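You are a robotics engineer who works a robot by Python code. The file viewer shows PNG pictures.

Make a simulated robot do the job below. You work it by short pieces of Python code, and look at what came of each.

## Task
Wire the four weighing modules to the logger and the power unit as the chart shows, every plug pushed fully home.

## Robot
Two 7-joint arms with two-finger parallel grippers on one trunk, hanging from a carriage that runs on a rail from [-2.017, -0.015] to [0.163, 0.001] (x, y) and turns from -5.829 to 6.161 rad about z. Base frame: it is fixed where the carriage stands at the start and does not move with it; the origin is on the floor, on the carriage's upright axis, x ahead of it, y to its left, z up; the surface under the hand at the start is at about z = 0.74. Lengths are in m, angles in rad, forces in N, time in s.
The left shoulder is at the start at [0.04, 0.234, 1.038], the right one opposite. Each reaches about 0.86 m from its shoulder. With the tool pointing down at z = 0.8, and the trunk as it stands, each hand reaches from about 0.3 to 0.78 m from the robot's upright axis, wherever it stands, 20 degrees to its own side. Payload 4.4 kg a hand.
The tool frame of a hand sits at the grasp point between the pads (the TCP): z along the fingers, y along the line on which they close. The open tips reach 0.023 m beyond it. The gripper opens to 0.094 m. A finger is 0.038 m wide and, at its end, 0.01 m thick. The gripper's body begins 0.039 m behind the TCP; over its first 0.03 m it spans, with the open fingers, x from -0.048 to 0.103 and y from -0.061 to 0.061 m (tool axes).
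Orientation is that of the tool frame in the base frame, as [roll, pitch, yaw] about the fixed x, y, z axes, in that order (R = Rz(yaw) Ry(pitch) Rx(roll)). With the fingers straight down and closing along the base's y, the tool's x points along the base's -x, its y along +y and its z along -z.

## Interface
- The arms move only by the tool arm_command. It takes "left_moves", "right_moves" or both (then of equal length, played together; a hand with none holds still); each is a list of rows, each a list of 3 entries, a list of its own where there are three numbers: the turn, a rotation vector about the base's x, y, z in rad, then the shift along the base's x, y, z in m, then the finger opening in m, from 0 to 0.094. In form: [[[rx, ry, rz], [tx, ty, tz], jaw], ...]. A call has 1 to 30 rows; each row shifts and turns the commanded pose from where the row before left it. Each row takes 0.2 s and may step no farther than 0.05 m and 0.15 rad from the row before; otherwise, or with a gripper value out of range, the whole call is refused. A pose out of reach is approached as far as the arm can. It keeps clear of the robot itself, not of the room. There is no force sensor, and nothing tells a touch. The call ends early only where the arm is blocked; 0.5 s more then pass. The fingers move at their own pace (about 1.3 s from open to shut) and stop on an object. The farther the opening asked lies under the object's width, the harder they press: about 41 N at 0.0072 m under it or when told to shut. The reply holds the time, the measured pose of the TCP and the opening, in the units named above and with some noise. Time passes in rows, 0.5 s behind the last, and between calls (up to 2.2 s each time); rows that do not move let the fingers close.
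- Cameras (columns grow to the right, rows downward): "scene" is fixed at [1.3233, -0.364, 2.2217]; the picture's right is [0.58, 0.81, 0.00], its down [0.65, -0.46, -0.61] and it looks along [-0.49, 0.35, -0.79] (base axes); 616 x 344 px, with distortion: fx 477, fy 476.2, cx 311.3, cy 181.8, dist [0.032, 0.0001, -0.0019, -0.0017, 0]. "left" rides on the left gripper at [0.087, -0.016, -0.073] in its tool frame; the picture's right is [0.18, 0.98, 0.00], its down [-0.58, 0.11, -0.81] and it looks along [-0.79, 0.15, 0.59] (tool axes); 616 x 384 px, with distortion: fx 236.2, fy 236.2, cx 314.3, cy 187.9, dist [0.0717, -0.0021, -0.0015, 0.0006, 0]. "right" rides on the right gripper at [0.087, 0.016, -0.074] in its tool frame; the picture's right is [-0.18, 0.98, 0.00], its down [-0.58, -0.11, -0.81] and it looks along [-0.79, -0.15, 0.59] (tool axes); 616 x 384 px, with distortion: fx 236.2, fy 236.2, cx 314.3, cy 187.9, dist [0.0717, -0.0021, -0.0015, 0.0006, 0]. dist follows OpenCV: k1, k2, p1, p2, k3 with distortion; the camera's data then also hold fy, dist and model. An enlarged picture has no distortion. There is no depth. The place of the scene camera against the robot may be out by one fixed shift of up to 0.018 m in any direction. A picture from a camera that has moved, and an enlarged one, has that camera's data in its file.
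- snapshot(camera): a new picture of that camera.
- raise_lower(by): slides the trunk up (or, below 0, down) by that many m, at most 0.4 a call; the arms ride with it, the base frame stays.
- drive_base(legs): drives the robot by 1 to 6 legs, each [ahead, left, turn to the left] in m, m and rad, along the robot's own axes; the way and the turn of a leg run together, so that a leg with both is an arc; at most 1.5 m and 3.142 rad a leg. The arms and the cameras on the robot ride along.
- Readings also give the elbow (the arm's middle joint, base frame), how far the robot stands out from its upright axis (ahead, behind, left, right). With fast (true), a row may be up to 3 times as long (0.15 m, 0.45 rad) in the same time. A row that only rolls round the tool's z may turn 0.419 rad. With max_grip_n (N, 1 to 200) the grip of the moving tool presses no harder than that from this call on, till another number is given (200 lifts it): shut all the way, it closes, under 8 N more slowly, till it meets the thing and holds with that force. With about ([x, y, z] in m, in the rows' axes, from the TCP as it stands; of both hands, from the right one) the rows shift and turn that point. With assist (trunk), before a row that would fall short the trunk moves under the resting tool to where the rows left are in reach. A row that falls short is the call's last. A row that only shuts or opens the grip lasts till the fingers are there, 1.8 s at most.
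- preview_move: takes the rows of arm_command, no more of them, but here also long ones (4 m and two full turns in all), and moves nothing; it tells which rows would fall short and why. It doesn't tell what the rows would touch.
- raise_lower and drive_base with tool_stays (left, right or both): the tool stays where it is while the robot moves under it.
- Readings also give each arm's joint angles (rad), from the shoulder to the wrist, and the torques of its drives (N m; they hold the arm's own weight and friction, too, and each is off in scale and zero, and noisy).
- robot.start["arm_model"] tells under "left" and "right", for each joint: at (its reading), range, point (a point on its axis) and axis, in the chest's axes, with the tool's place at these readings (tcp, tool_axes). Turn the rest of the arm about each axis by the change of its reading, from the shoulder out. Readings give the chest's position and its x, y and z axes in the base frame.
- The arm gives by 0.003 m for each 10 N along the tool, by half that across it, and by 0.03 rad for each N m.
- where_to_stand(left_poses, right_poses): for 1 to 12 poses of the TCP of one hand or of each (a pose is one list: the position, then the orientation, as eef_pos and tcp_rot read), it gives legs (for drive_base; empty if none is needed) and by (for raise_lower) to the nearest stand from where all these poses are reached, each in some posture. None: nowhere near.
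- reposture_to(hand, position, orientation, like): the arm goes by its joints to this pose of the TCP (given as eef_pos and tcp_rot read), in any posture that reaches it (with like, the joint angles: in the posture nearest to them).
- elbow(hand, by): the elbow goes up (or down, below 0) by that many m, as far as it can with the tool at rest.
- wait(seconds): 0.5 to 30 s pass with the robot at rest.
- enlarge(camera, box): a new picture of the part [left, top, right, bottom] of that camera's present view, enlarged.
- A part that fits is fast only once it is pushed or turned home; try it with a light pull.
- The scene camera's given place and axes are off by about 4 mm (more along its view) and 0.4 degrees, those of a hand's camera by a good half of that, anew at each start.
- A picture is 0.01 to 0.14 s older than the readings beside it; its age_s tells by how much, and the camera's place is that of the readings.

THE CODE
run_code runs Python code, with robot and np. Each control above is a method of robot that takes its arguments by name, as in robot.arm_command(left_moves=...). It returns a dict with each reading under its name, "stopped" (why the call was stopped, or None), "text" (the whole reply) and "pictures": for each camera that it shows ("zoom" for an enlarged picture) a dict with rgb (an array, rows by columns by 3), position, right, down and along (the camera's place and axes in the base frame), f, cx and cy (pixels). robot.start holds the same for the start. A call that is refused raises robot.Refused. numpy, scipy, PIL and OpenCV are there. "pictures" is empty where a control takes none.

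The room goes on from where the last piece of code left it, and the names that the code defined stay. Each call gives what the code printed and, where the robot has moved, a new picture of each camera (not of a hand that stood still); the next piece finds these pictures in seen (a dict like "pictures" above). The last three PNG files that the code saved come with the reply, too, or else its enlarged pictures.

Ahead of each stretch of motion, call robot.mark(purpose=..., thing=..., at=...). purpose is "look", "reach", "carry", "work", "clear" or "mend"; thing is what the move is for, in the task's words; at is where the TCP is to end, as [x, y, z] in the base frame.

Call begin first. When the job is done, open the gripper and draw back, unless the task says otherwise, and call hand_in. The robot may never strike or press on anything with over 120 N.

Request:
begin()

```text
The code runs in /workdir/runs/start0.
clock: 0.0
left_eef_pos: [0.3787, 0.465, 1.0907]
left_tcp_rot: [3.141, 0.001, -3.141]
left_gripper_width: 0.0939
left_joint angles: [2.358, 1.375, -1.827, 1.888, 1.892, -2.011, 0.567]
left_joint torques: [10.63, -11.72, 8.18, -2.17, 0.0, 0.0, 0.0]
left_elbow: [0.1168, 0.5967, 1.1062]
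right_eef_pos: [0.5164, 0.0349, 1.1114]
right_tcp_rot: [3.141, -0.001, -3.141]
right_gripper_width: 0.0942
right_joint angles: [1.794, 0.086, -1.19, 1.299, 1.693, -2.011, 1.283]
right_joint torques: [26.75, 0.54, 8.94, -0.35, -0.02, 0.15, -0.25]
right_elbow: [0.4034, -0.2378, 1.1344]
trunk travel left (down, up): [-0.175, 0.595]
robot x, y, heading: [-0.0017, -0.0002, -0.002]
stands out: [0.565, 0.094, 0.666, 0.315]
chest position: [0.0008, 0.0011, 1.0379]
chest axes: [[1.0, 0.0, 0.0], [0.0, 1.0, 0.0], [0.0, 0.0, 1.0]]
at 0 s; pictures: scene, right, left
```

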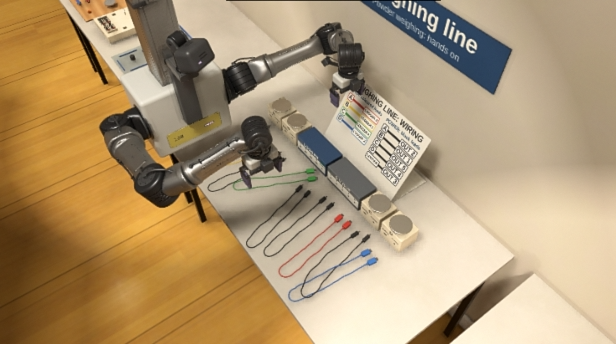

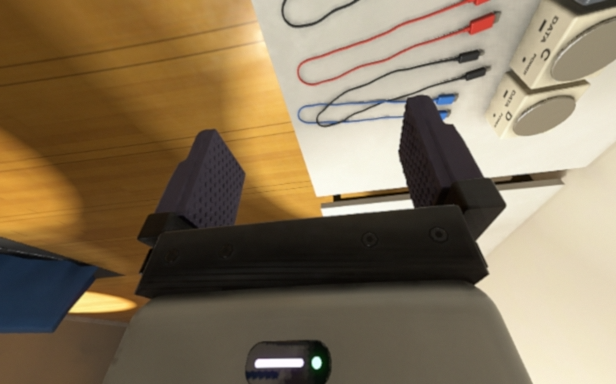

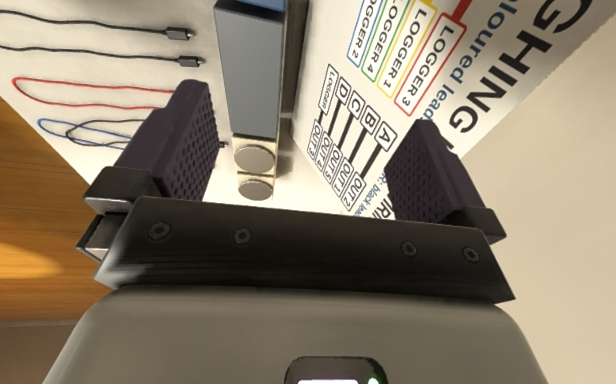

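```python
import json
print(robot.start.keys())
for k,v in robot.start.items():
    if k not in('pictures','text'): print(k, v)
for c,p in robot.start['pictures'].items():
    print(c,{k:(v if k!='rgb' else v.shape) for k,v in p.items()})
r=robot.enlarge(camera='scene',box=[320,75,440,205])
print(r['text'])
r=robot.enlarge(camera='scene',box=[190,140,400,320])
r=robot.enlarge(camera='scene',box=[255,85,435,260])
```

```text
dict_keys(['stopped', 'text', 'clock', 'left_eef_pos', 'left_tcp_rot', 'left_gripper_width', 'left_joint angles', 'left_joint torques', 'left_elbow', 'right_eef_pos', 'right_tcp_rot', 'right_gripper_width', 'right_joint angles', 'right_joint torques', 'right_elbow', 'trunk travel left (down, up)', 'robot x, y, heading', 'stands out', 'chest position', 'chest axes', 'pictures', 'arm_model'])
stopped None
clock 0.0
left_eef_pos [0.3787, 0.465, 1.0907]
left_tcp_rot [3.141, 0.001, -3.141]
left_gripper_width 0.0939
left_joint angles [2.358, 1.375, -1.827, 1.888, 1.892, -2.011, 0.567]
left_joint torques [10.63, -11.72, 8.18, -2.17, 0.0, 0.0, 0.0]
left_elbow [0.1168, 0.5967, 1.1062]
right_eef_pos [0.5164, 0.0349, 1.1114]
right_tcp_rot [3.141, -0.001, -3.141]
right_gripper_width 0.0942
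right_joint angles [1.794, 0.086, -1.19, 1.299, 1.693, -2.011, 1.283]
right_joint torques [26.75, 0.54, 8.94, -0.35, -0.02, 0.15, -0.25]
right_elbow [0.4034, -0.2378, 1.1344]
trunk travel left (down, up) [-0.175, 0.595]
robot x, y, heading [-0.0017, -0.0002, -0.002]
stands out [0.565, 0.094, 0.666, 0.315]
chest position [0.0008, 0.0011, 1.0379]
chest axes [[1.0, 0.0, 0.0], [0.0, 1.0, 0.0], [0.0, 0.0, 1.0]]
arm_model {'left': {'at': [2.35742, 1.37532, -1.82684, 1.88932, 1.89141, -2.0101, 0.56671], 'range': [[-1.15192, 2.96706], [-0.40143, 2.56563], [-2.56563, 2.56563], [0.03491, 2.51327], [-2.86234, 2.86234], [-2.00713, 2.00713], [-3.00197, 3.00197]], 'point': [[0.04, 0.1614, 0.0], [0.04, 0.2343, 0.0], [0.0554, 0.3446, 0.0155], [0.118, 0.5958, 0.0669], [0.2099, 0.5725, 0.1201], [0.379, 0.465, 0.2142], [0.379, 0.465, 0.1592]], 'axis': [[0.0, -1.0, 0.0], [-0.7079, 0.0, 0.7063], [-0.1372, -0.9809, -0.1375], [0.5094, 0.0492, -0.8591], [-0.7638, 0.4856, -0.4251], [-0.5366, -0.8438, 0.0003], [0.0003, 0.0001, 1.0]], 'slides': [False, False, False, False, False, False, False], 'tcp': [0.3789, 0.465, 0.0522], 'tool_axes': [[-1.0, -0.0003, 0.0003], [-0.0003, 1.0, -0.0001], [-0.0003, -0.0001, -1.0]]}, 'right': {'at': [1.79507, 0.08587, -1.19049, 1.29818, 1.69332, -2.0101, 1.28299], 'range': [[-1.15192, 2.96706], [-0.40143, 2.56563], [-2.56563, 2.56563], [0.03491, 2.51327], [-2.86234, 2.86234], [-2.00713, 2.00713], [-3.00197, 3.00197]], 'point': [[0.04, -0.1614, 0.0], [0.04, -0.2344, 0.0], [0.1491, -0.244, 0.0249], [0.4036, -0.2375, 0.0948], [0.4597, -0.1575, 0.1426], [0.5165, 0.0346, 0.2367], [0.5166, 0.0346, 0.1817]], 'axis': [[0.0, -1.0, 0.0], [0.2223, 0.0, -0.975], [0.9714, -0.0858, 0.2215], [-0.2375, -0.3698, 0.8983], [0.2569, 0.8679, 0.4252], [0.9588, -0.284, 0.0005], [0.0004,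 -0.0002, -1.0]], 'slides': [False, False, False, False, False, False, False], 'tcp': [0.5166, 0.0346, 0.0747], 'tool_axes': [[-1.0, 0.0002, -0.0004], [0.0002, 1.0, -0.0002], [0.0004, -0.0002, -1.0]]}}
scene {'position': array([ 1.3233, -0.364 ,  2.2217]), 'right': array([0.5807, 0.8141, 0.    ]), 'down': array([ 0.6465, -0.4612, -0.6078]), 'along': array([-0.4948,  0.3529, -0.7941]), 'f': 477.0, 'cx': 311.3, 'cy': 181.8, 'fy': 476.2, 'dist': array([ 0.032 ,  0.0001, -0.0019, -0.0017,  0.    ]), 'model': 'radial', 'age_s': 0.102, 'rgb': (344, 616, 3)}
right {'position': array([0.4305, 0.0482, 1.1857]), 'right': array([ 0.1848,  0.9828, -0.0017]), 'down': array([ 0.5815, -0.1079,  0.8064]), 'along': array([ 0.7922, -0.15  , -0.5915]), 'f': 236.2, 'cx': 314.3, 'cy': 187.9, 'fy': 236.2, 'dist': array([ 0.0717, -0.0021, -0.0015,  0.0006,  0.    ]), 'model': 'radial', 'age_s': 0.017, 'rgb': (384, 616, 3)}
left {'position': array([0.2907, 0.4475, 1.1641]), 'right': array([-0.1831,  0.9831,  0.001 ]), 'down': array([0.5821, 0.1077, 0.8059]), 'along': array([ 0.7922,  0.1482, -0.592 ]), 'f': 236.2, 'cx': 314.3, 'cy': 187.9, 'fy': 236.2, 'dist': array([ 0.0717, -0.0021, -0.0015,  0.0006,  0.    ]), 'model': 'radial', 'age_s': 0.051, 'rgb': (384, 616, 3)}
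2.67 times; it has an f, cx and cy of its own
at 0 s; pictures: 002_zoom.png, 003_zoom.png, 004_zoom.png
```

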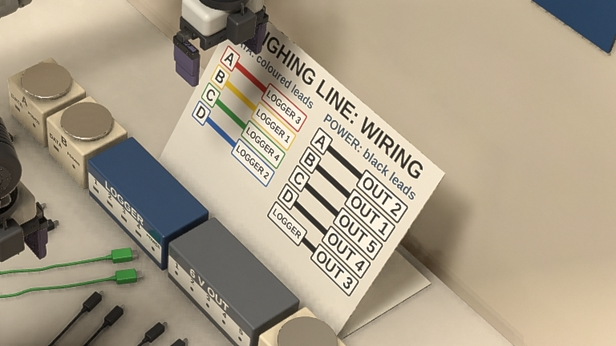

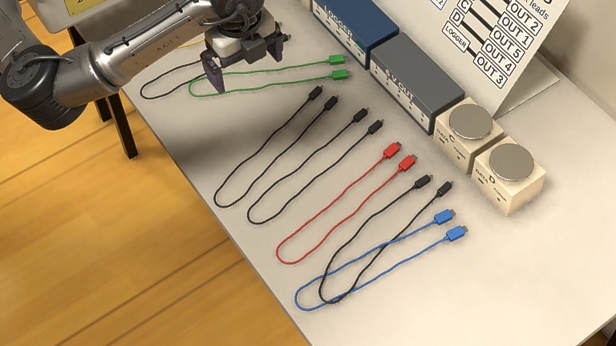

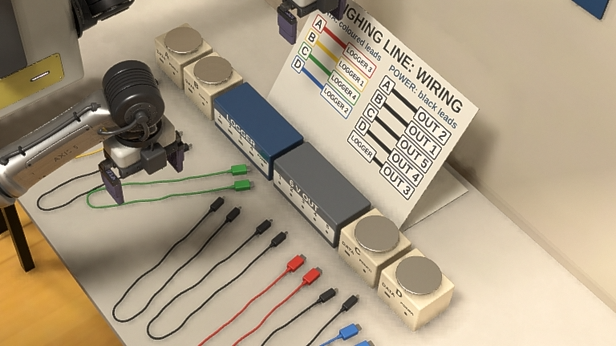

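```python
from PIL import Image
import cv2
def zoom(cam,box,name=None,scale=1):
    r=robot.enlarge(camera=cam,box=box)
    p=r['pictures']['zoom']
    if name:
        im=Image.fromarray(p['rgb'])
        if scale!=1: im=im.resize((int(im.width*scale),int(im.height*scale)),Image.LANCZOS)
        im.save(name)
    return p
z1=zoom('scene',[262,90,345,175],'z1.png',2)
z2=zoom('scene',[322,155,422,255],'z2.png',2)
z3=zoom('scene',[330,85,435,200],'z3.png',2)
for z in (z1,z2,z3): print({k:(v if k!='rgb' else v.shape) for k,v in z.items()})
```

```text
{'position': array([ 1.3233, -0.364 ,  2.2217]), 'right': array([0.5807, 0.8141, 0.    ]), 'down': array([ 0.6465, -0.4612, -0.6078]), 'along': array([-0.4948,  0.3529, -0.7941]), 'f': 1944.2, 'cx': 339.6, 'cy': 374.0, 'age_s': 0.102, 'rgb': (346, 616, 3)}
{'position': array([ 1.3233, -0.364 ,  2.2217]), 'right': array([0.5807, 0.8141, 0.    ]), 'down': array([ 0.6465, -0.4612, -0.6078]), 'along': array([-0.4948,  0.3529, -0.7941]), 'f': 1650.4, 'cx': 97.9, 'cy': 92.8, 'age_s': 0.102, 'rgb': (346, 616, 3)}
{'position': array([ 1.3233, -0.364 ,  2.2217]), 'right': array([0.5807, 0.8141, 0.    ]), 'down': array([ 0.6465, -0.4612, -0.6078]), 'along': array([-0.4948,  0.3529, -0.7941]), 'f': 1436.9, 'cx': 93.5, 'cy': 291.2, 'age_s': 0.102, 'rgb': (346, 616, 3)}
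at 0 s; pictures: z1.png, z2.png, z3.png
```

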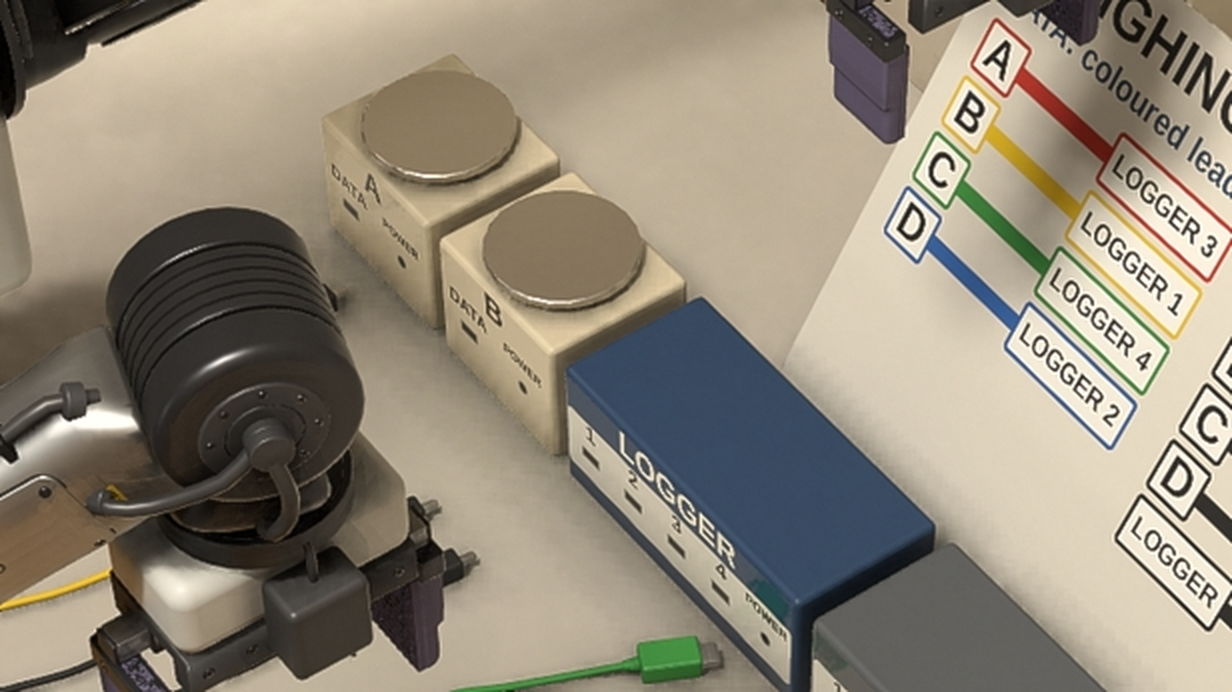

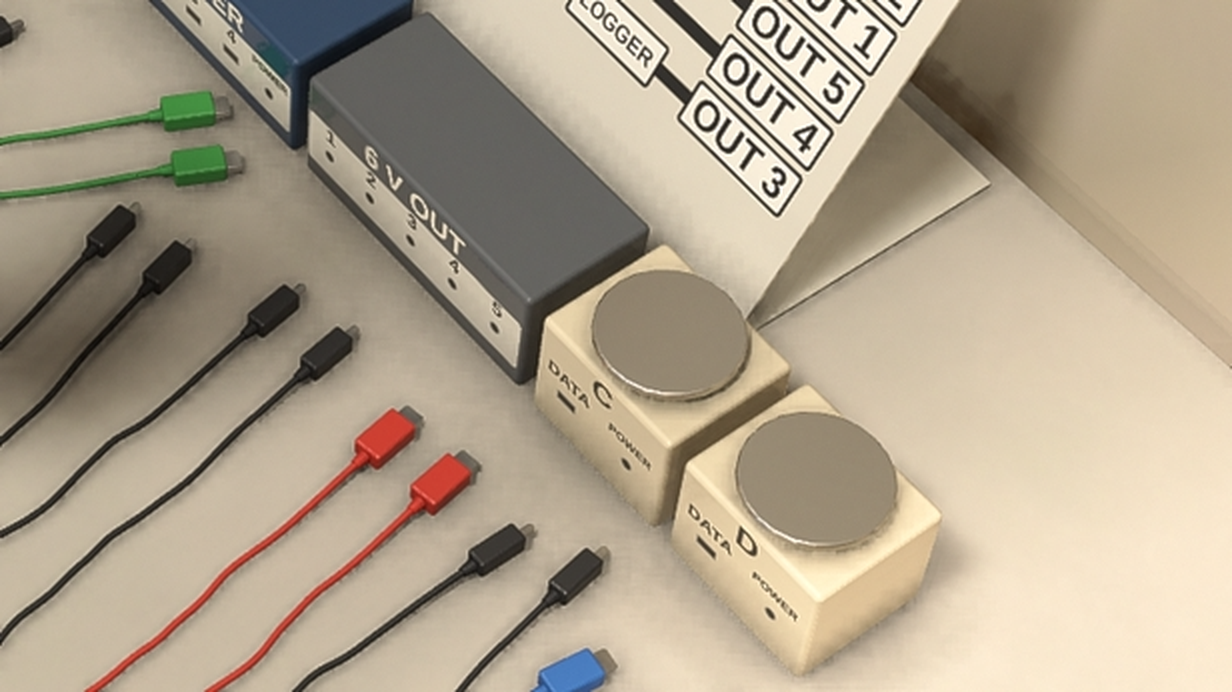

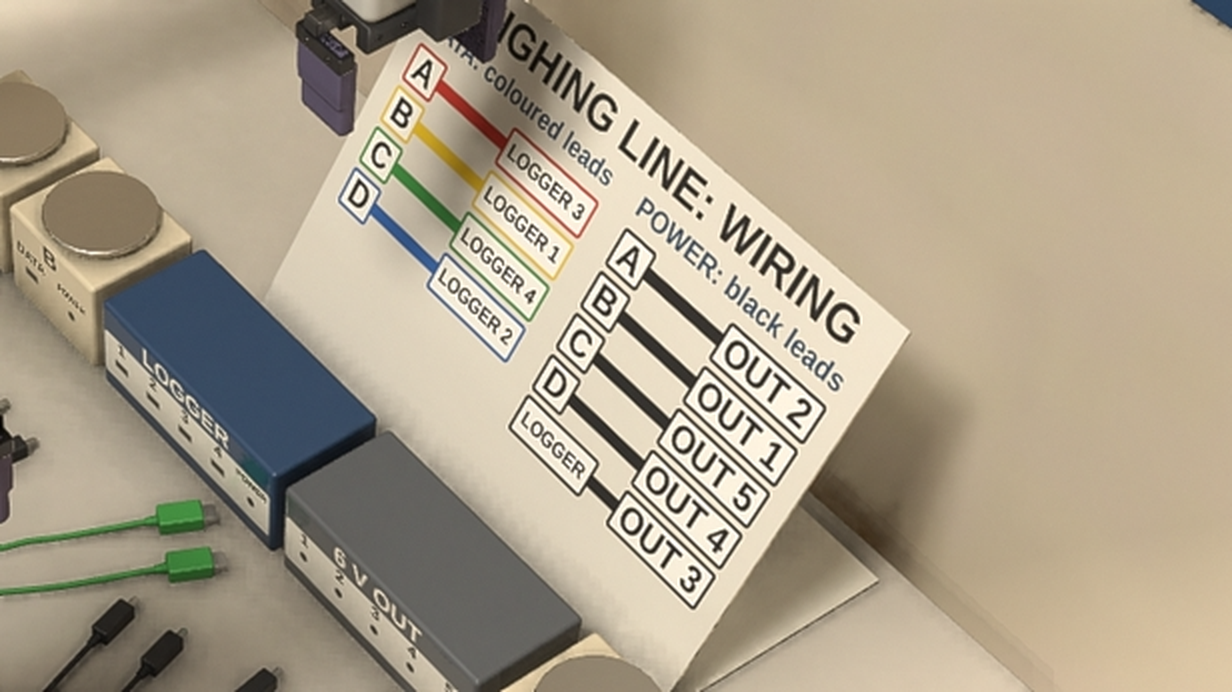

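```python
def ray(p,u,v):
    f=p['f']; fy=p.get('fy',f)
    if 'dist' in p and p['dist'] is not None:
        K=np.array([[f,0,p['cx']],[0,fy,p['cy']],[0,0,1.]])
        xy=cv2.undistortPoints(np.array([[[u,v]]],float),K,np.array(p['dist'],float))[0,0]
    else: xy=np.array([(u-p['cx'])/f,(v-p['cy'])/fy])
    d=xy[0]*np.array(p['right'])+xy[1]*np.array(p['down'])+np.array(p['along'])
    return np.array(p['position']),d/np.linalg.norm(d)
def onz(p,u,v,z):
    o,d=ray(p,u,v); return o+d*(z-o[2])/d[2]
def proj(p,X):
    X=np.atleast_2d(X)-p['position']
    c=np.stack([X@p['right'],X@p['down'],X@p['along']],1)
    x=c[:,0]/c[:,2];y=c[:,1]/c[:,2]
    if 'dist' in p and p['dist'] is not None:
        k1,k2,p1,p2,k3=p['dist'];r2=x*x+y*y
        s=1+k1*r2+k2*r2**2+k3*r2**3
        x,y=x*s+2*p1*x*y+p2*(r2+2*x*x),y*s+p1*(r2+2*y*y)+2*p2*x*y
    return np.stack([p['f']*x+p['cx'],p.get('fy',p['f'])*y+p['cy']],1).squeeze()
def tri(obs):
    A=np.zeros((3,3));b=np.zeros(3)
    rs=[ray(*o) for o in obs]
    for o,d in rs:
        M=np.eye(3)-np.outer(d,d);A+=M;b+=M@o
    X=np.linalg.solve(A,b)
    return X,[np.linalg.norm(np.cross(X-o,d)) for o,d in rs]
np.set_printoptions(precision=4,suppress=True)
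for n,(p,u,v) in {'A bl':(z1,332,228),'A br':(z1,437,328),'B br':(z1,556,452),'L bl':(z1,570,472),'L br':(z2,298,146),'P bl':(z2,310,165),'P br':(z2,522,382),'C br':(z2,657,526),'D br':(z2,803,676),'D back':(z2,930,590),
  'g1':(z2,188,112),'g2':(z2,200,166),'k1':(z2,112,232),'k2':(z2,168,268),'k3':(z2,273,311),'k4':(z2,326,353),'r1':(z2,386,438),'r2':(z2,441,483),'k5':(z2,497,550),'k6':(z2,576,576)}.items():
    print(n,onz(p,u/2,v/2,0.74))
zr1=zoom('right',[400,0,616,140],'z1.png',2)
zl1=zoom('left',[120,0,336,140],'z2.png',2)
z4=zoom('scene',[195,140,325,215],'z3.png',2)
```

```text
A bl [0.0073 0.3467 0.74  ]
A br [0.1012 0.352  0.74  ]
B br [0.209  0.3537 0.74  ]
L bl [0.2243 0.3518 0.74  ]
L br [0.4108 0.3585 0.74  ]
P bl [0.4257 0.3558 0.74  ]
P br [0.6113 0.3604 0.74  ]
C br [0.7232 0.3608 0.74  ]
D br [0.8342 0.3633 0.74  ]
D back [0.8347 0.4505 0.74  ]
g1 [0.3541 0.3218 0.74  ]
g2 [0.39   0.3046 0.74  ]
k1 [0.3994 0.2373 0.74  ]
k2 [0.438  0.2485 0.74  ]
k3 [0.4953 0.2786 0.74  ]
k4 [0.5346 0.2855 0.74  ]
r1 [0.5972 0.2786 0.74  ]
r2 [0.6366 0.285  0.74  ]
k5 [0.686  0.2834 0.74  ]
k6 [0.722  0.3069 0.74  ]
at 0 s; pictures: z1.png, z2.png, z3.png
```

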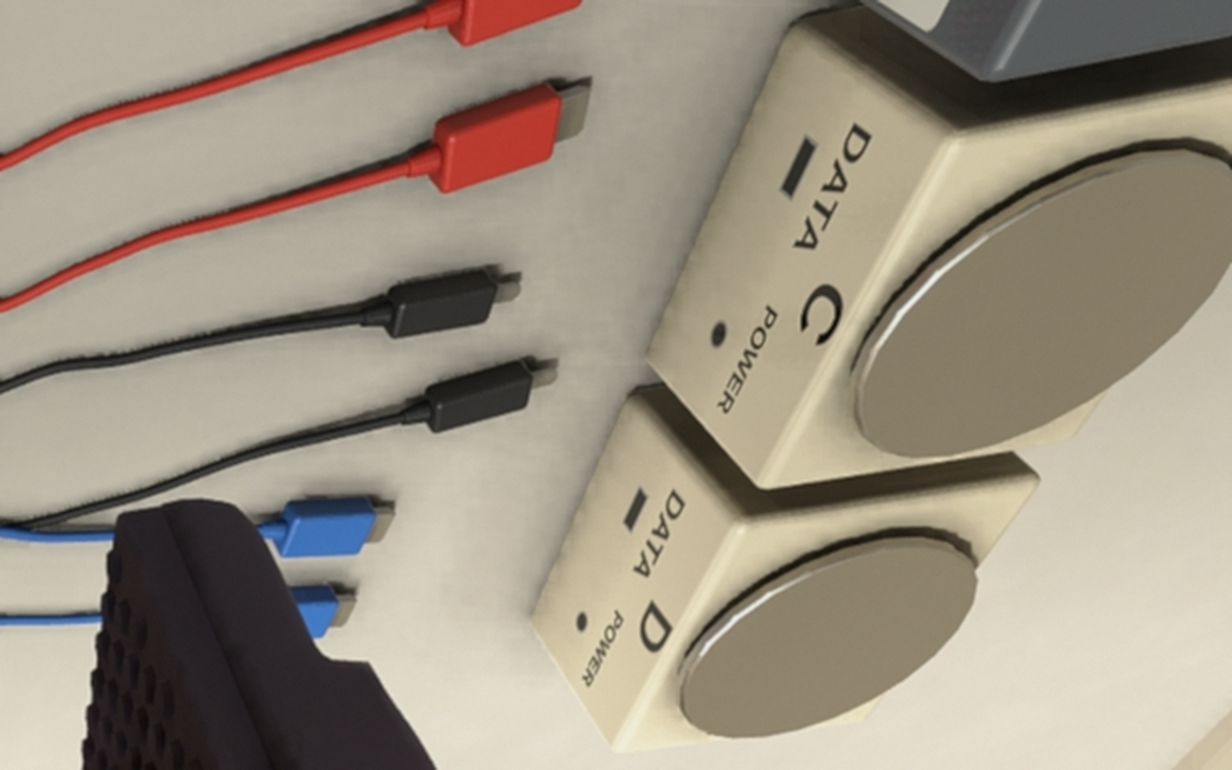

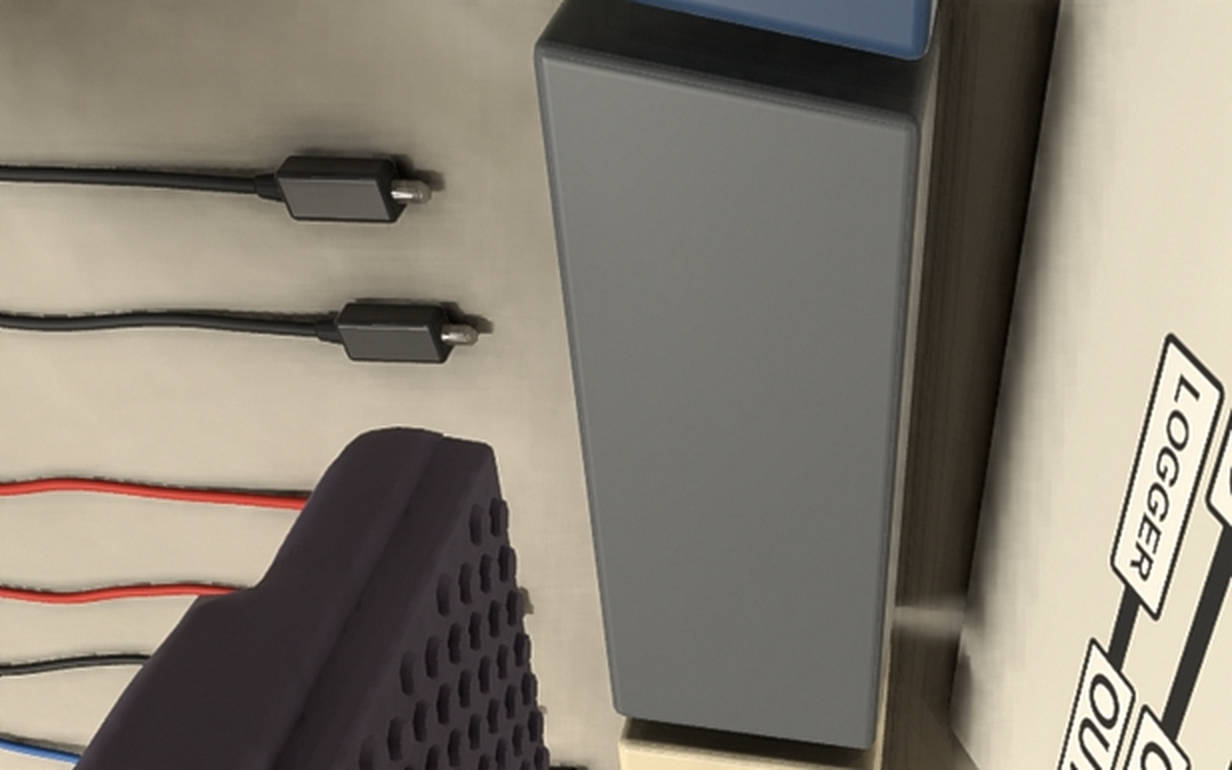

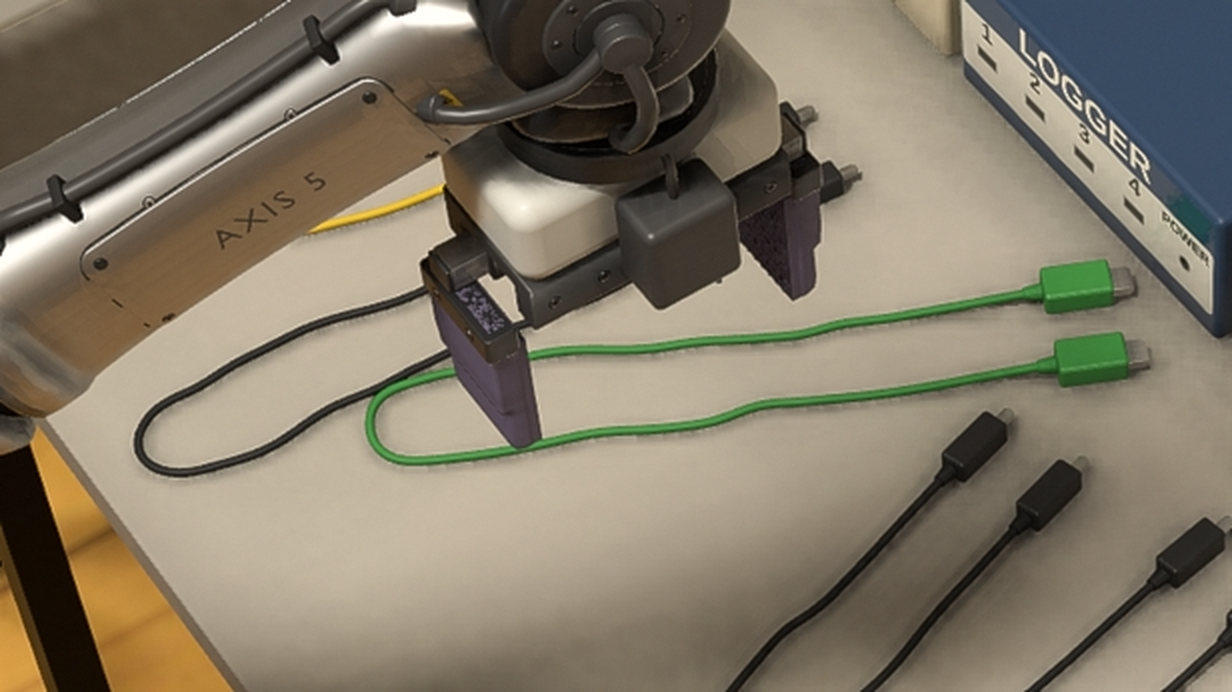

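```python
def tiles(cam,x0,y0,x1,y1,w=102,h=57):
    out=[]
    for y in np.arange(y0,y1,h-4):
        for x in np.arange(x0,x1,w-4):
            yy=min(y,344-h)
            out.append(zoom(cam,[int(x),int(yy),int(x+w),int(yy+h)]))
    return out
def render(ps,O,U,V,W,H):
    jj,ii=np.meshgrid(np.arange(W),np.arange(H))
    P=O+jj.reshape(-1,1)*U+ii.reshape(-1,1)*V
    out=np.zeros((H,W,3),np.uint8)
    for p in ps:
        uv=proj(p,P).reshape(H,W,2).astype(np.float32)
        h,w=p['rgb'].shape[:2]
        m=(uv[...,0]>=1)&(uv[...,0]<w-2)&(uv[...,1]>=1)&(uv[...,1]<h-2)&(((P-p['position'])@p['along']).reshape(H,W)>0)
        im=cv2.remap(np.ascontiguousarray(p['rgb']),uv[...,0],uv[...,1],cv2.INTER_CUBIC)
        out[m]=im[m]
    return out
def topmap(ps,name,x0=-0.1,x1=0.95,y0=-0.1,y1=0.48,z=0.745,res=0.00075,grid=0.1):
    W=int((x1-x0)/res);H=int((y1-y0)/res)
    im=render(ps,np.array([x0,y1,z]),np.array([res,0,0]),np.array([0,-res,0]),W,H)
    for x in np.arange(np.ceil(x0/grid)*grid,x1,grid):
        u=int(round((x-x0)/res));cv2.line(im,(u,0),(u,12),(255,0,255),1);cv2.putText(im,'%.2f'%x,(u+2,24),0,0.45,(255,0,255),1)
        for y in np.arange(np.ceil(y0/grid)*grid,y1,grid):
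            v=int(round((y1-y)/res));cv2.drawMarker(im,(u,v),(255,0,255),cv2.MARKER_CROSS,6)
    for y in np.arange(np.ceil(y0/grid)*grid,y1,grid):
        v=int(round((y1-y)/res));cv2.putText(im,'%.2f'%y,(2,v),0,0.45,(255,0,255),1)
    Image.fromarray(im).save(name);return im
T0=tiles('scene',170,90,430,320)
print(len(T0),T0[0]['f'])
topmap(T0,'top.png')
for n,(p,u,v) in {'Ad':(z1,351,210),'Ap':(z1,402,262),'Bd':(z1,469,333),'Bp':(z1,522,387),'L1':(z1,591,458),'L2':(z1,633,501),'L3':(z1,676,546),'L4':(z1,721,592),'Lp':(z1,765,638),
 'O1':(z2,330,157),'O2':(z2,370,198),'O3':(z2,410,240),'O4':(z2,452,284),'O5':(z2,495,328),'Cd':(z2,566,402),'Cp':(z2,626,464),'Dd':(z2,707,547),'Dp':(z2,770,613),
 'Btop':(z1,553,355),'Ltop':(z1,570,368),'Ptop':(z2,527,305),'Dtop':(z2,808,600)}.items():
    o,d=ray(p,u/2,v/2)
    # plane y=0.348+0.018x
    t=(0.348+0.018*o[0]-o[1])/(d[1]-0.018*d[0]);print(n,o+t*d)
print(tri([(z2,566/2,402/2),(zr1,798/2,167/2)]),tri([(z2,626/2,464/2),(zr1,718/2,333/2)]),tri([(z2,707/2,547/2),(zr1,636/2,509/2)]),tri([(z2,770/2,613/2),(zr1,581/2,622/2)]))
print(tri([(z2,441/2,481/2),(zr1,498/2,142/2)]),tri([(z2,273/2,309/2),(zl1,335/2,190/2)]))
```

```text
15 2895.0
Ad [0.0268 0.3485 0.7681]
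Ap [0.0747 0.3493 0.7685]
Bd [0.1359 0.3504 0.7669]
Bp [0.1831 0.3513 0.7673]
L1 [0.243  0.3524 0.7674]
L2 [0.2786 0.353  0.7676]
L3 [0.3144 0.3537 0.767 ]
L4 [0.3511 0.3543 0.7673]
Lp [0.3864 0.355  0.7668]
O1 [0.4431 0.356  0.7654]
O2 [0.4791 0.3566 0.7656]
O3 [0.5145 0.3573 0.7649]
O4 [0.5509 0.3579 0.7643]
O5 [0.5874 0.3586 0.7646]
Cd [0.6463 0.3596 0.7639]
Cp [0.6945 0.3605 0.7638]
Dd [0.7575 0.3616 0.7642]
Dp [0.8052 0.3625 0.7634]
Btop [0.2124 0.3518 0.816 ]
Ltop [0.227  0.3521 0.8191]
Ptop [0.6086 0.359  0.8099]
Dtop [0.8247 0.3628 0.8032]
(array([0.652 , 0.3507, 0.7722]), [np.float64(0.004361840646827683), np.float64(0.004361840646827745)]) (array([0.6998, 0.3515, 0.7717]), [np.float64(0.004672587907904873), np.float64(0.004672587907904911)]) (array([0.762 , 0.3528, 0.7714]), [np.float64(0.004823510877114013), np.float64(0.004823510877114038)]) (array([0.8098, 0.3527, 0.7717]), [np.float64(0.005114226913343071), np.float64(0.005114226913343229)])
(array([0.641 , 0.2774, 0.7493]), [np.float64(0.0039664665687390065), np.float64(0.003966466568739032)]) (array([0.496 , 0.2733, 0.7475]), [np.float64(0.003720799187940507), np.float64(0.003720799187940459)])
at 0 s; pictures: top.png
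```

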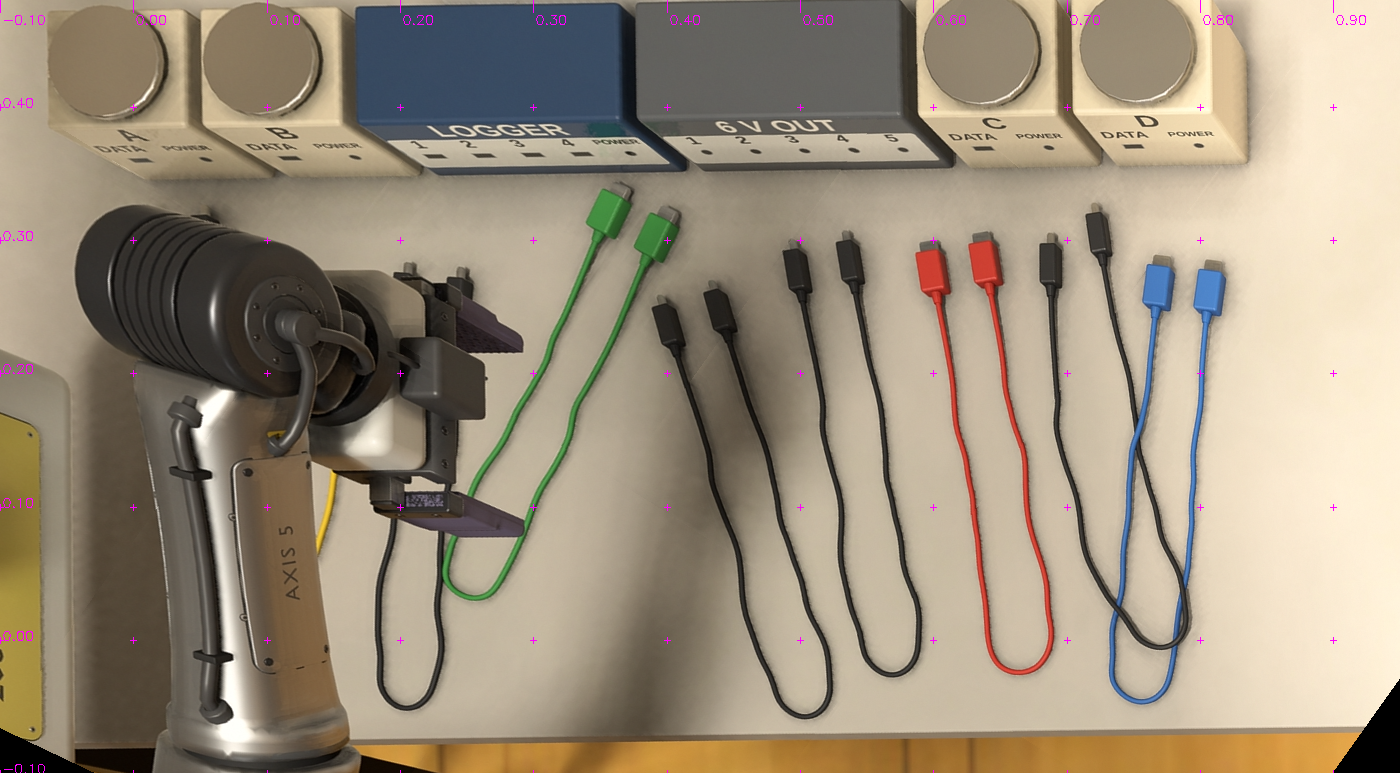

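```python
from scipy.spatial.transform import Rotation as Rot
W=[np.pi,0,-np.pi/2]
ps=[[x,y,z]+W for x,y,z in [(0.02,0.32,0.79),(0.02,0.25,0.765),(0.2,0.23,0.765),(0.2,0.25,0.9),(0.4,0.22,0.765),(0.4,0.32,0.79),(0.81,0.32,0.79),(0.81,0.24,0.765),(0.81,0.24,0.9)]]
for kw in ({'right_poses':ps},{'left_poses':ps}):
    try: print(robot.where_to_stand(**kw)['text'])
    except Exception as e: print(e)
a=zoom('scene',[60,0,320,150],'z1.png',2)
b=zoom('scene',[310,45,400,115],'z2.png',2)
c=zoom('scene',[220,130,310,195],'z3.png',2)
```

```text
legs: [[0.1595, 0.0012, 0.0], [0.0, 0.0, 1.571]]
by: 0.2
legs: [[0.1595, 0.0012, 0.0], [0.0, 0.0, -1.047]]
by: 0.2
at 0 s; pictures: scene, z1.png, z2.png, z3.png
```

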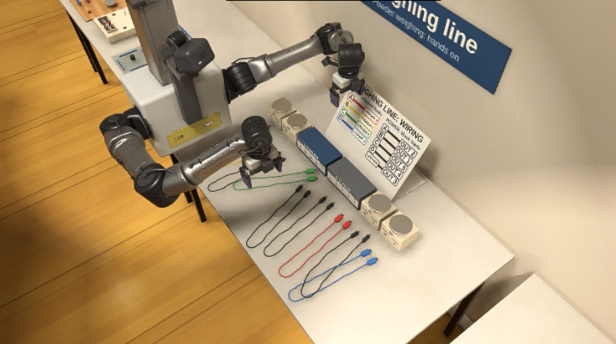

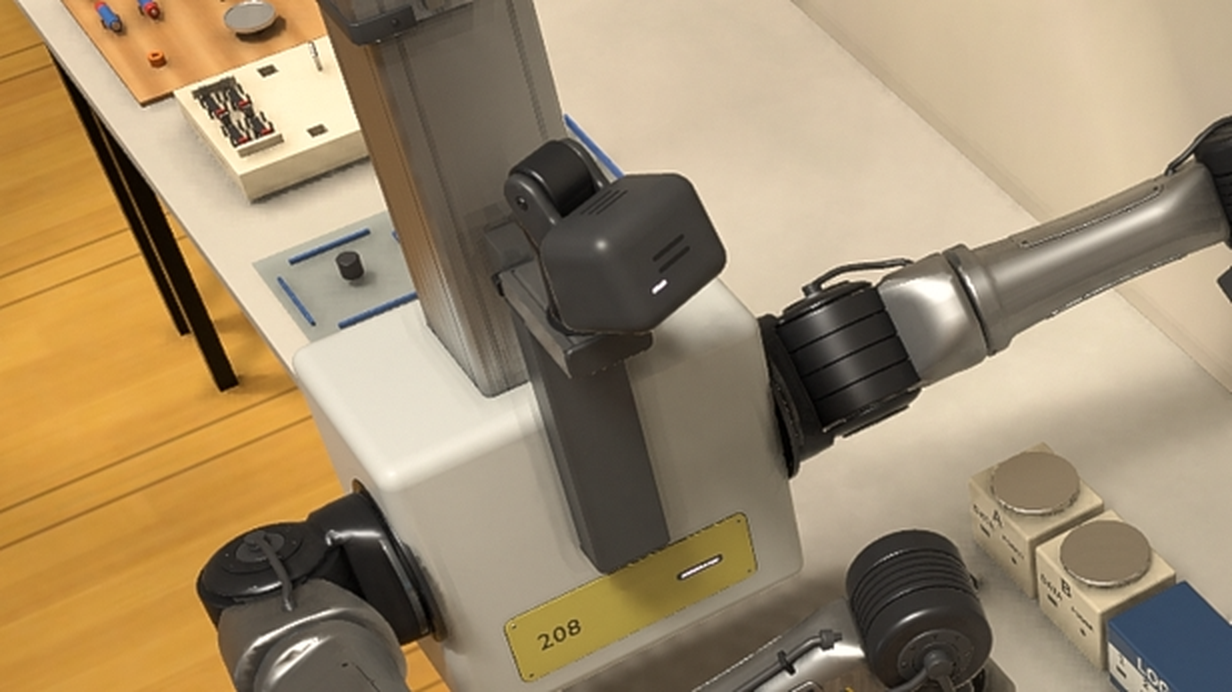

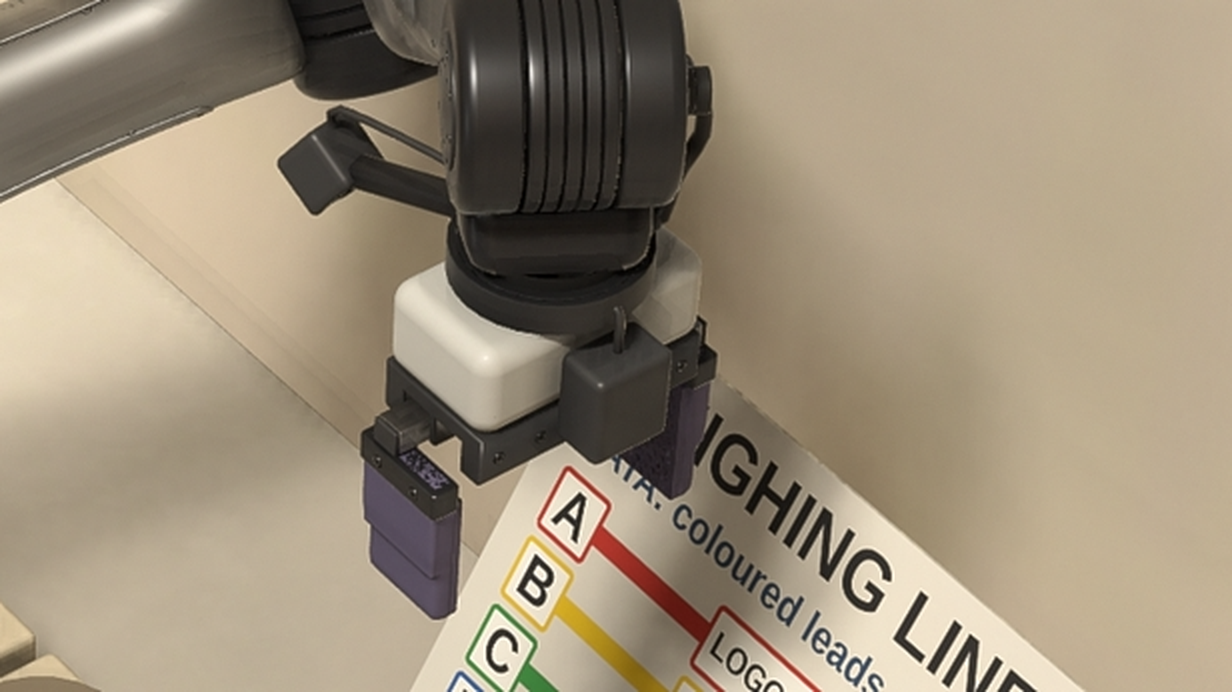

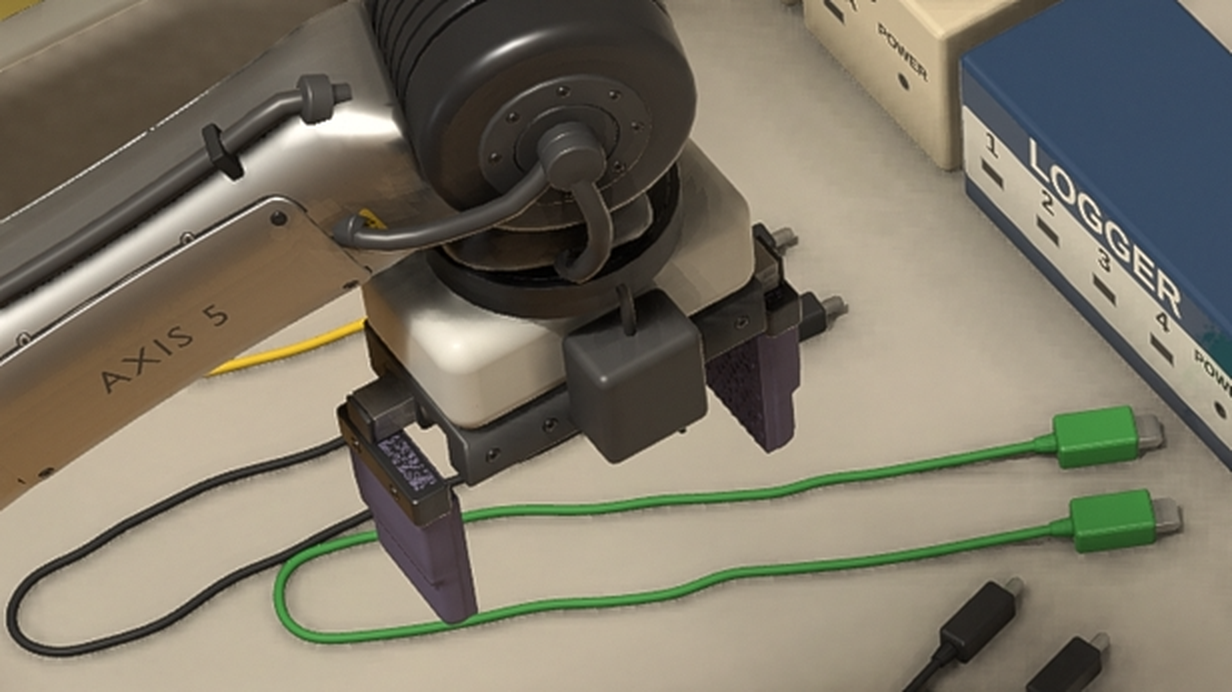

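```python
S=robot.start
def pose(r,h='right'):
    return np.array(r[h+'_eef_pos']),Rot.from_euler('xyz',r[h+'_tcp_rot']).as_matrix()
pr,Rr=pose(S);pl,Rl=pose(S,'left')
f1=zoom('right',[130,110,290,260],'z1.png',2)
f2=zoom('right',[370,80,530,240],'z2.png',2)
# left gripper seen by the scene camera, resampled in the plane of its near finger's outer face
im=render([b],pl+np.array([-0.07,-0.052,0.09]),np.array([0.0002,0,0]),np.array([0,0,-0.0002]),700,700)
im2=render([b],pl+np.array([0.048,-0.07,0.09]),np.array([0,0.0002,0]),np.array([0,0,-0.0002]),700,700)
im=np.hstack([im,im2])
for k in range(0,1400,50): cv2.line(im,(k,0),(k,10),(255,0,0),1)
for k in range(0,700,50): cv2.line(im,(0,k),(10,k),(255,0,0),1)
Image.fromarray(im).save('z3.png')
```

```text
at 0 s; pictures: z1.png, z2.png, z3.png
```

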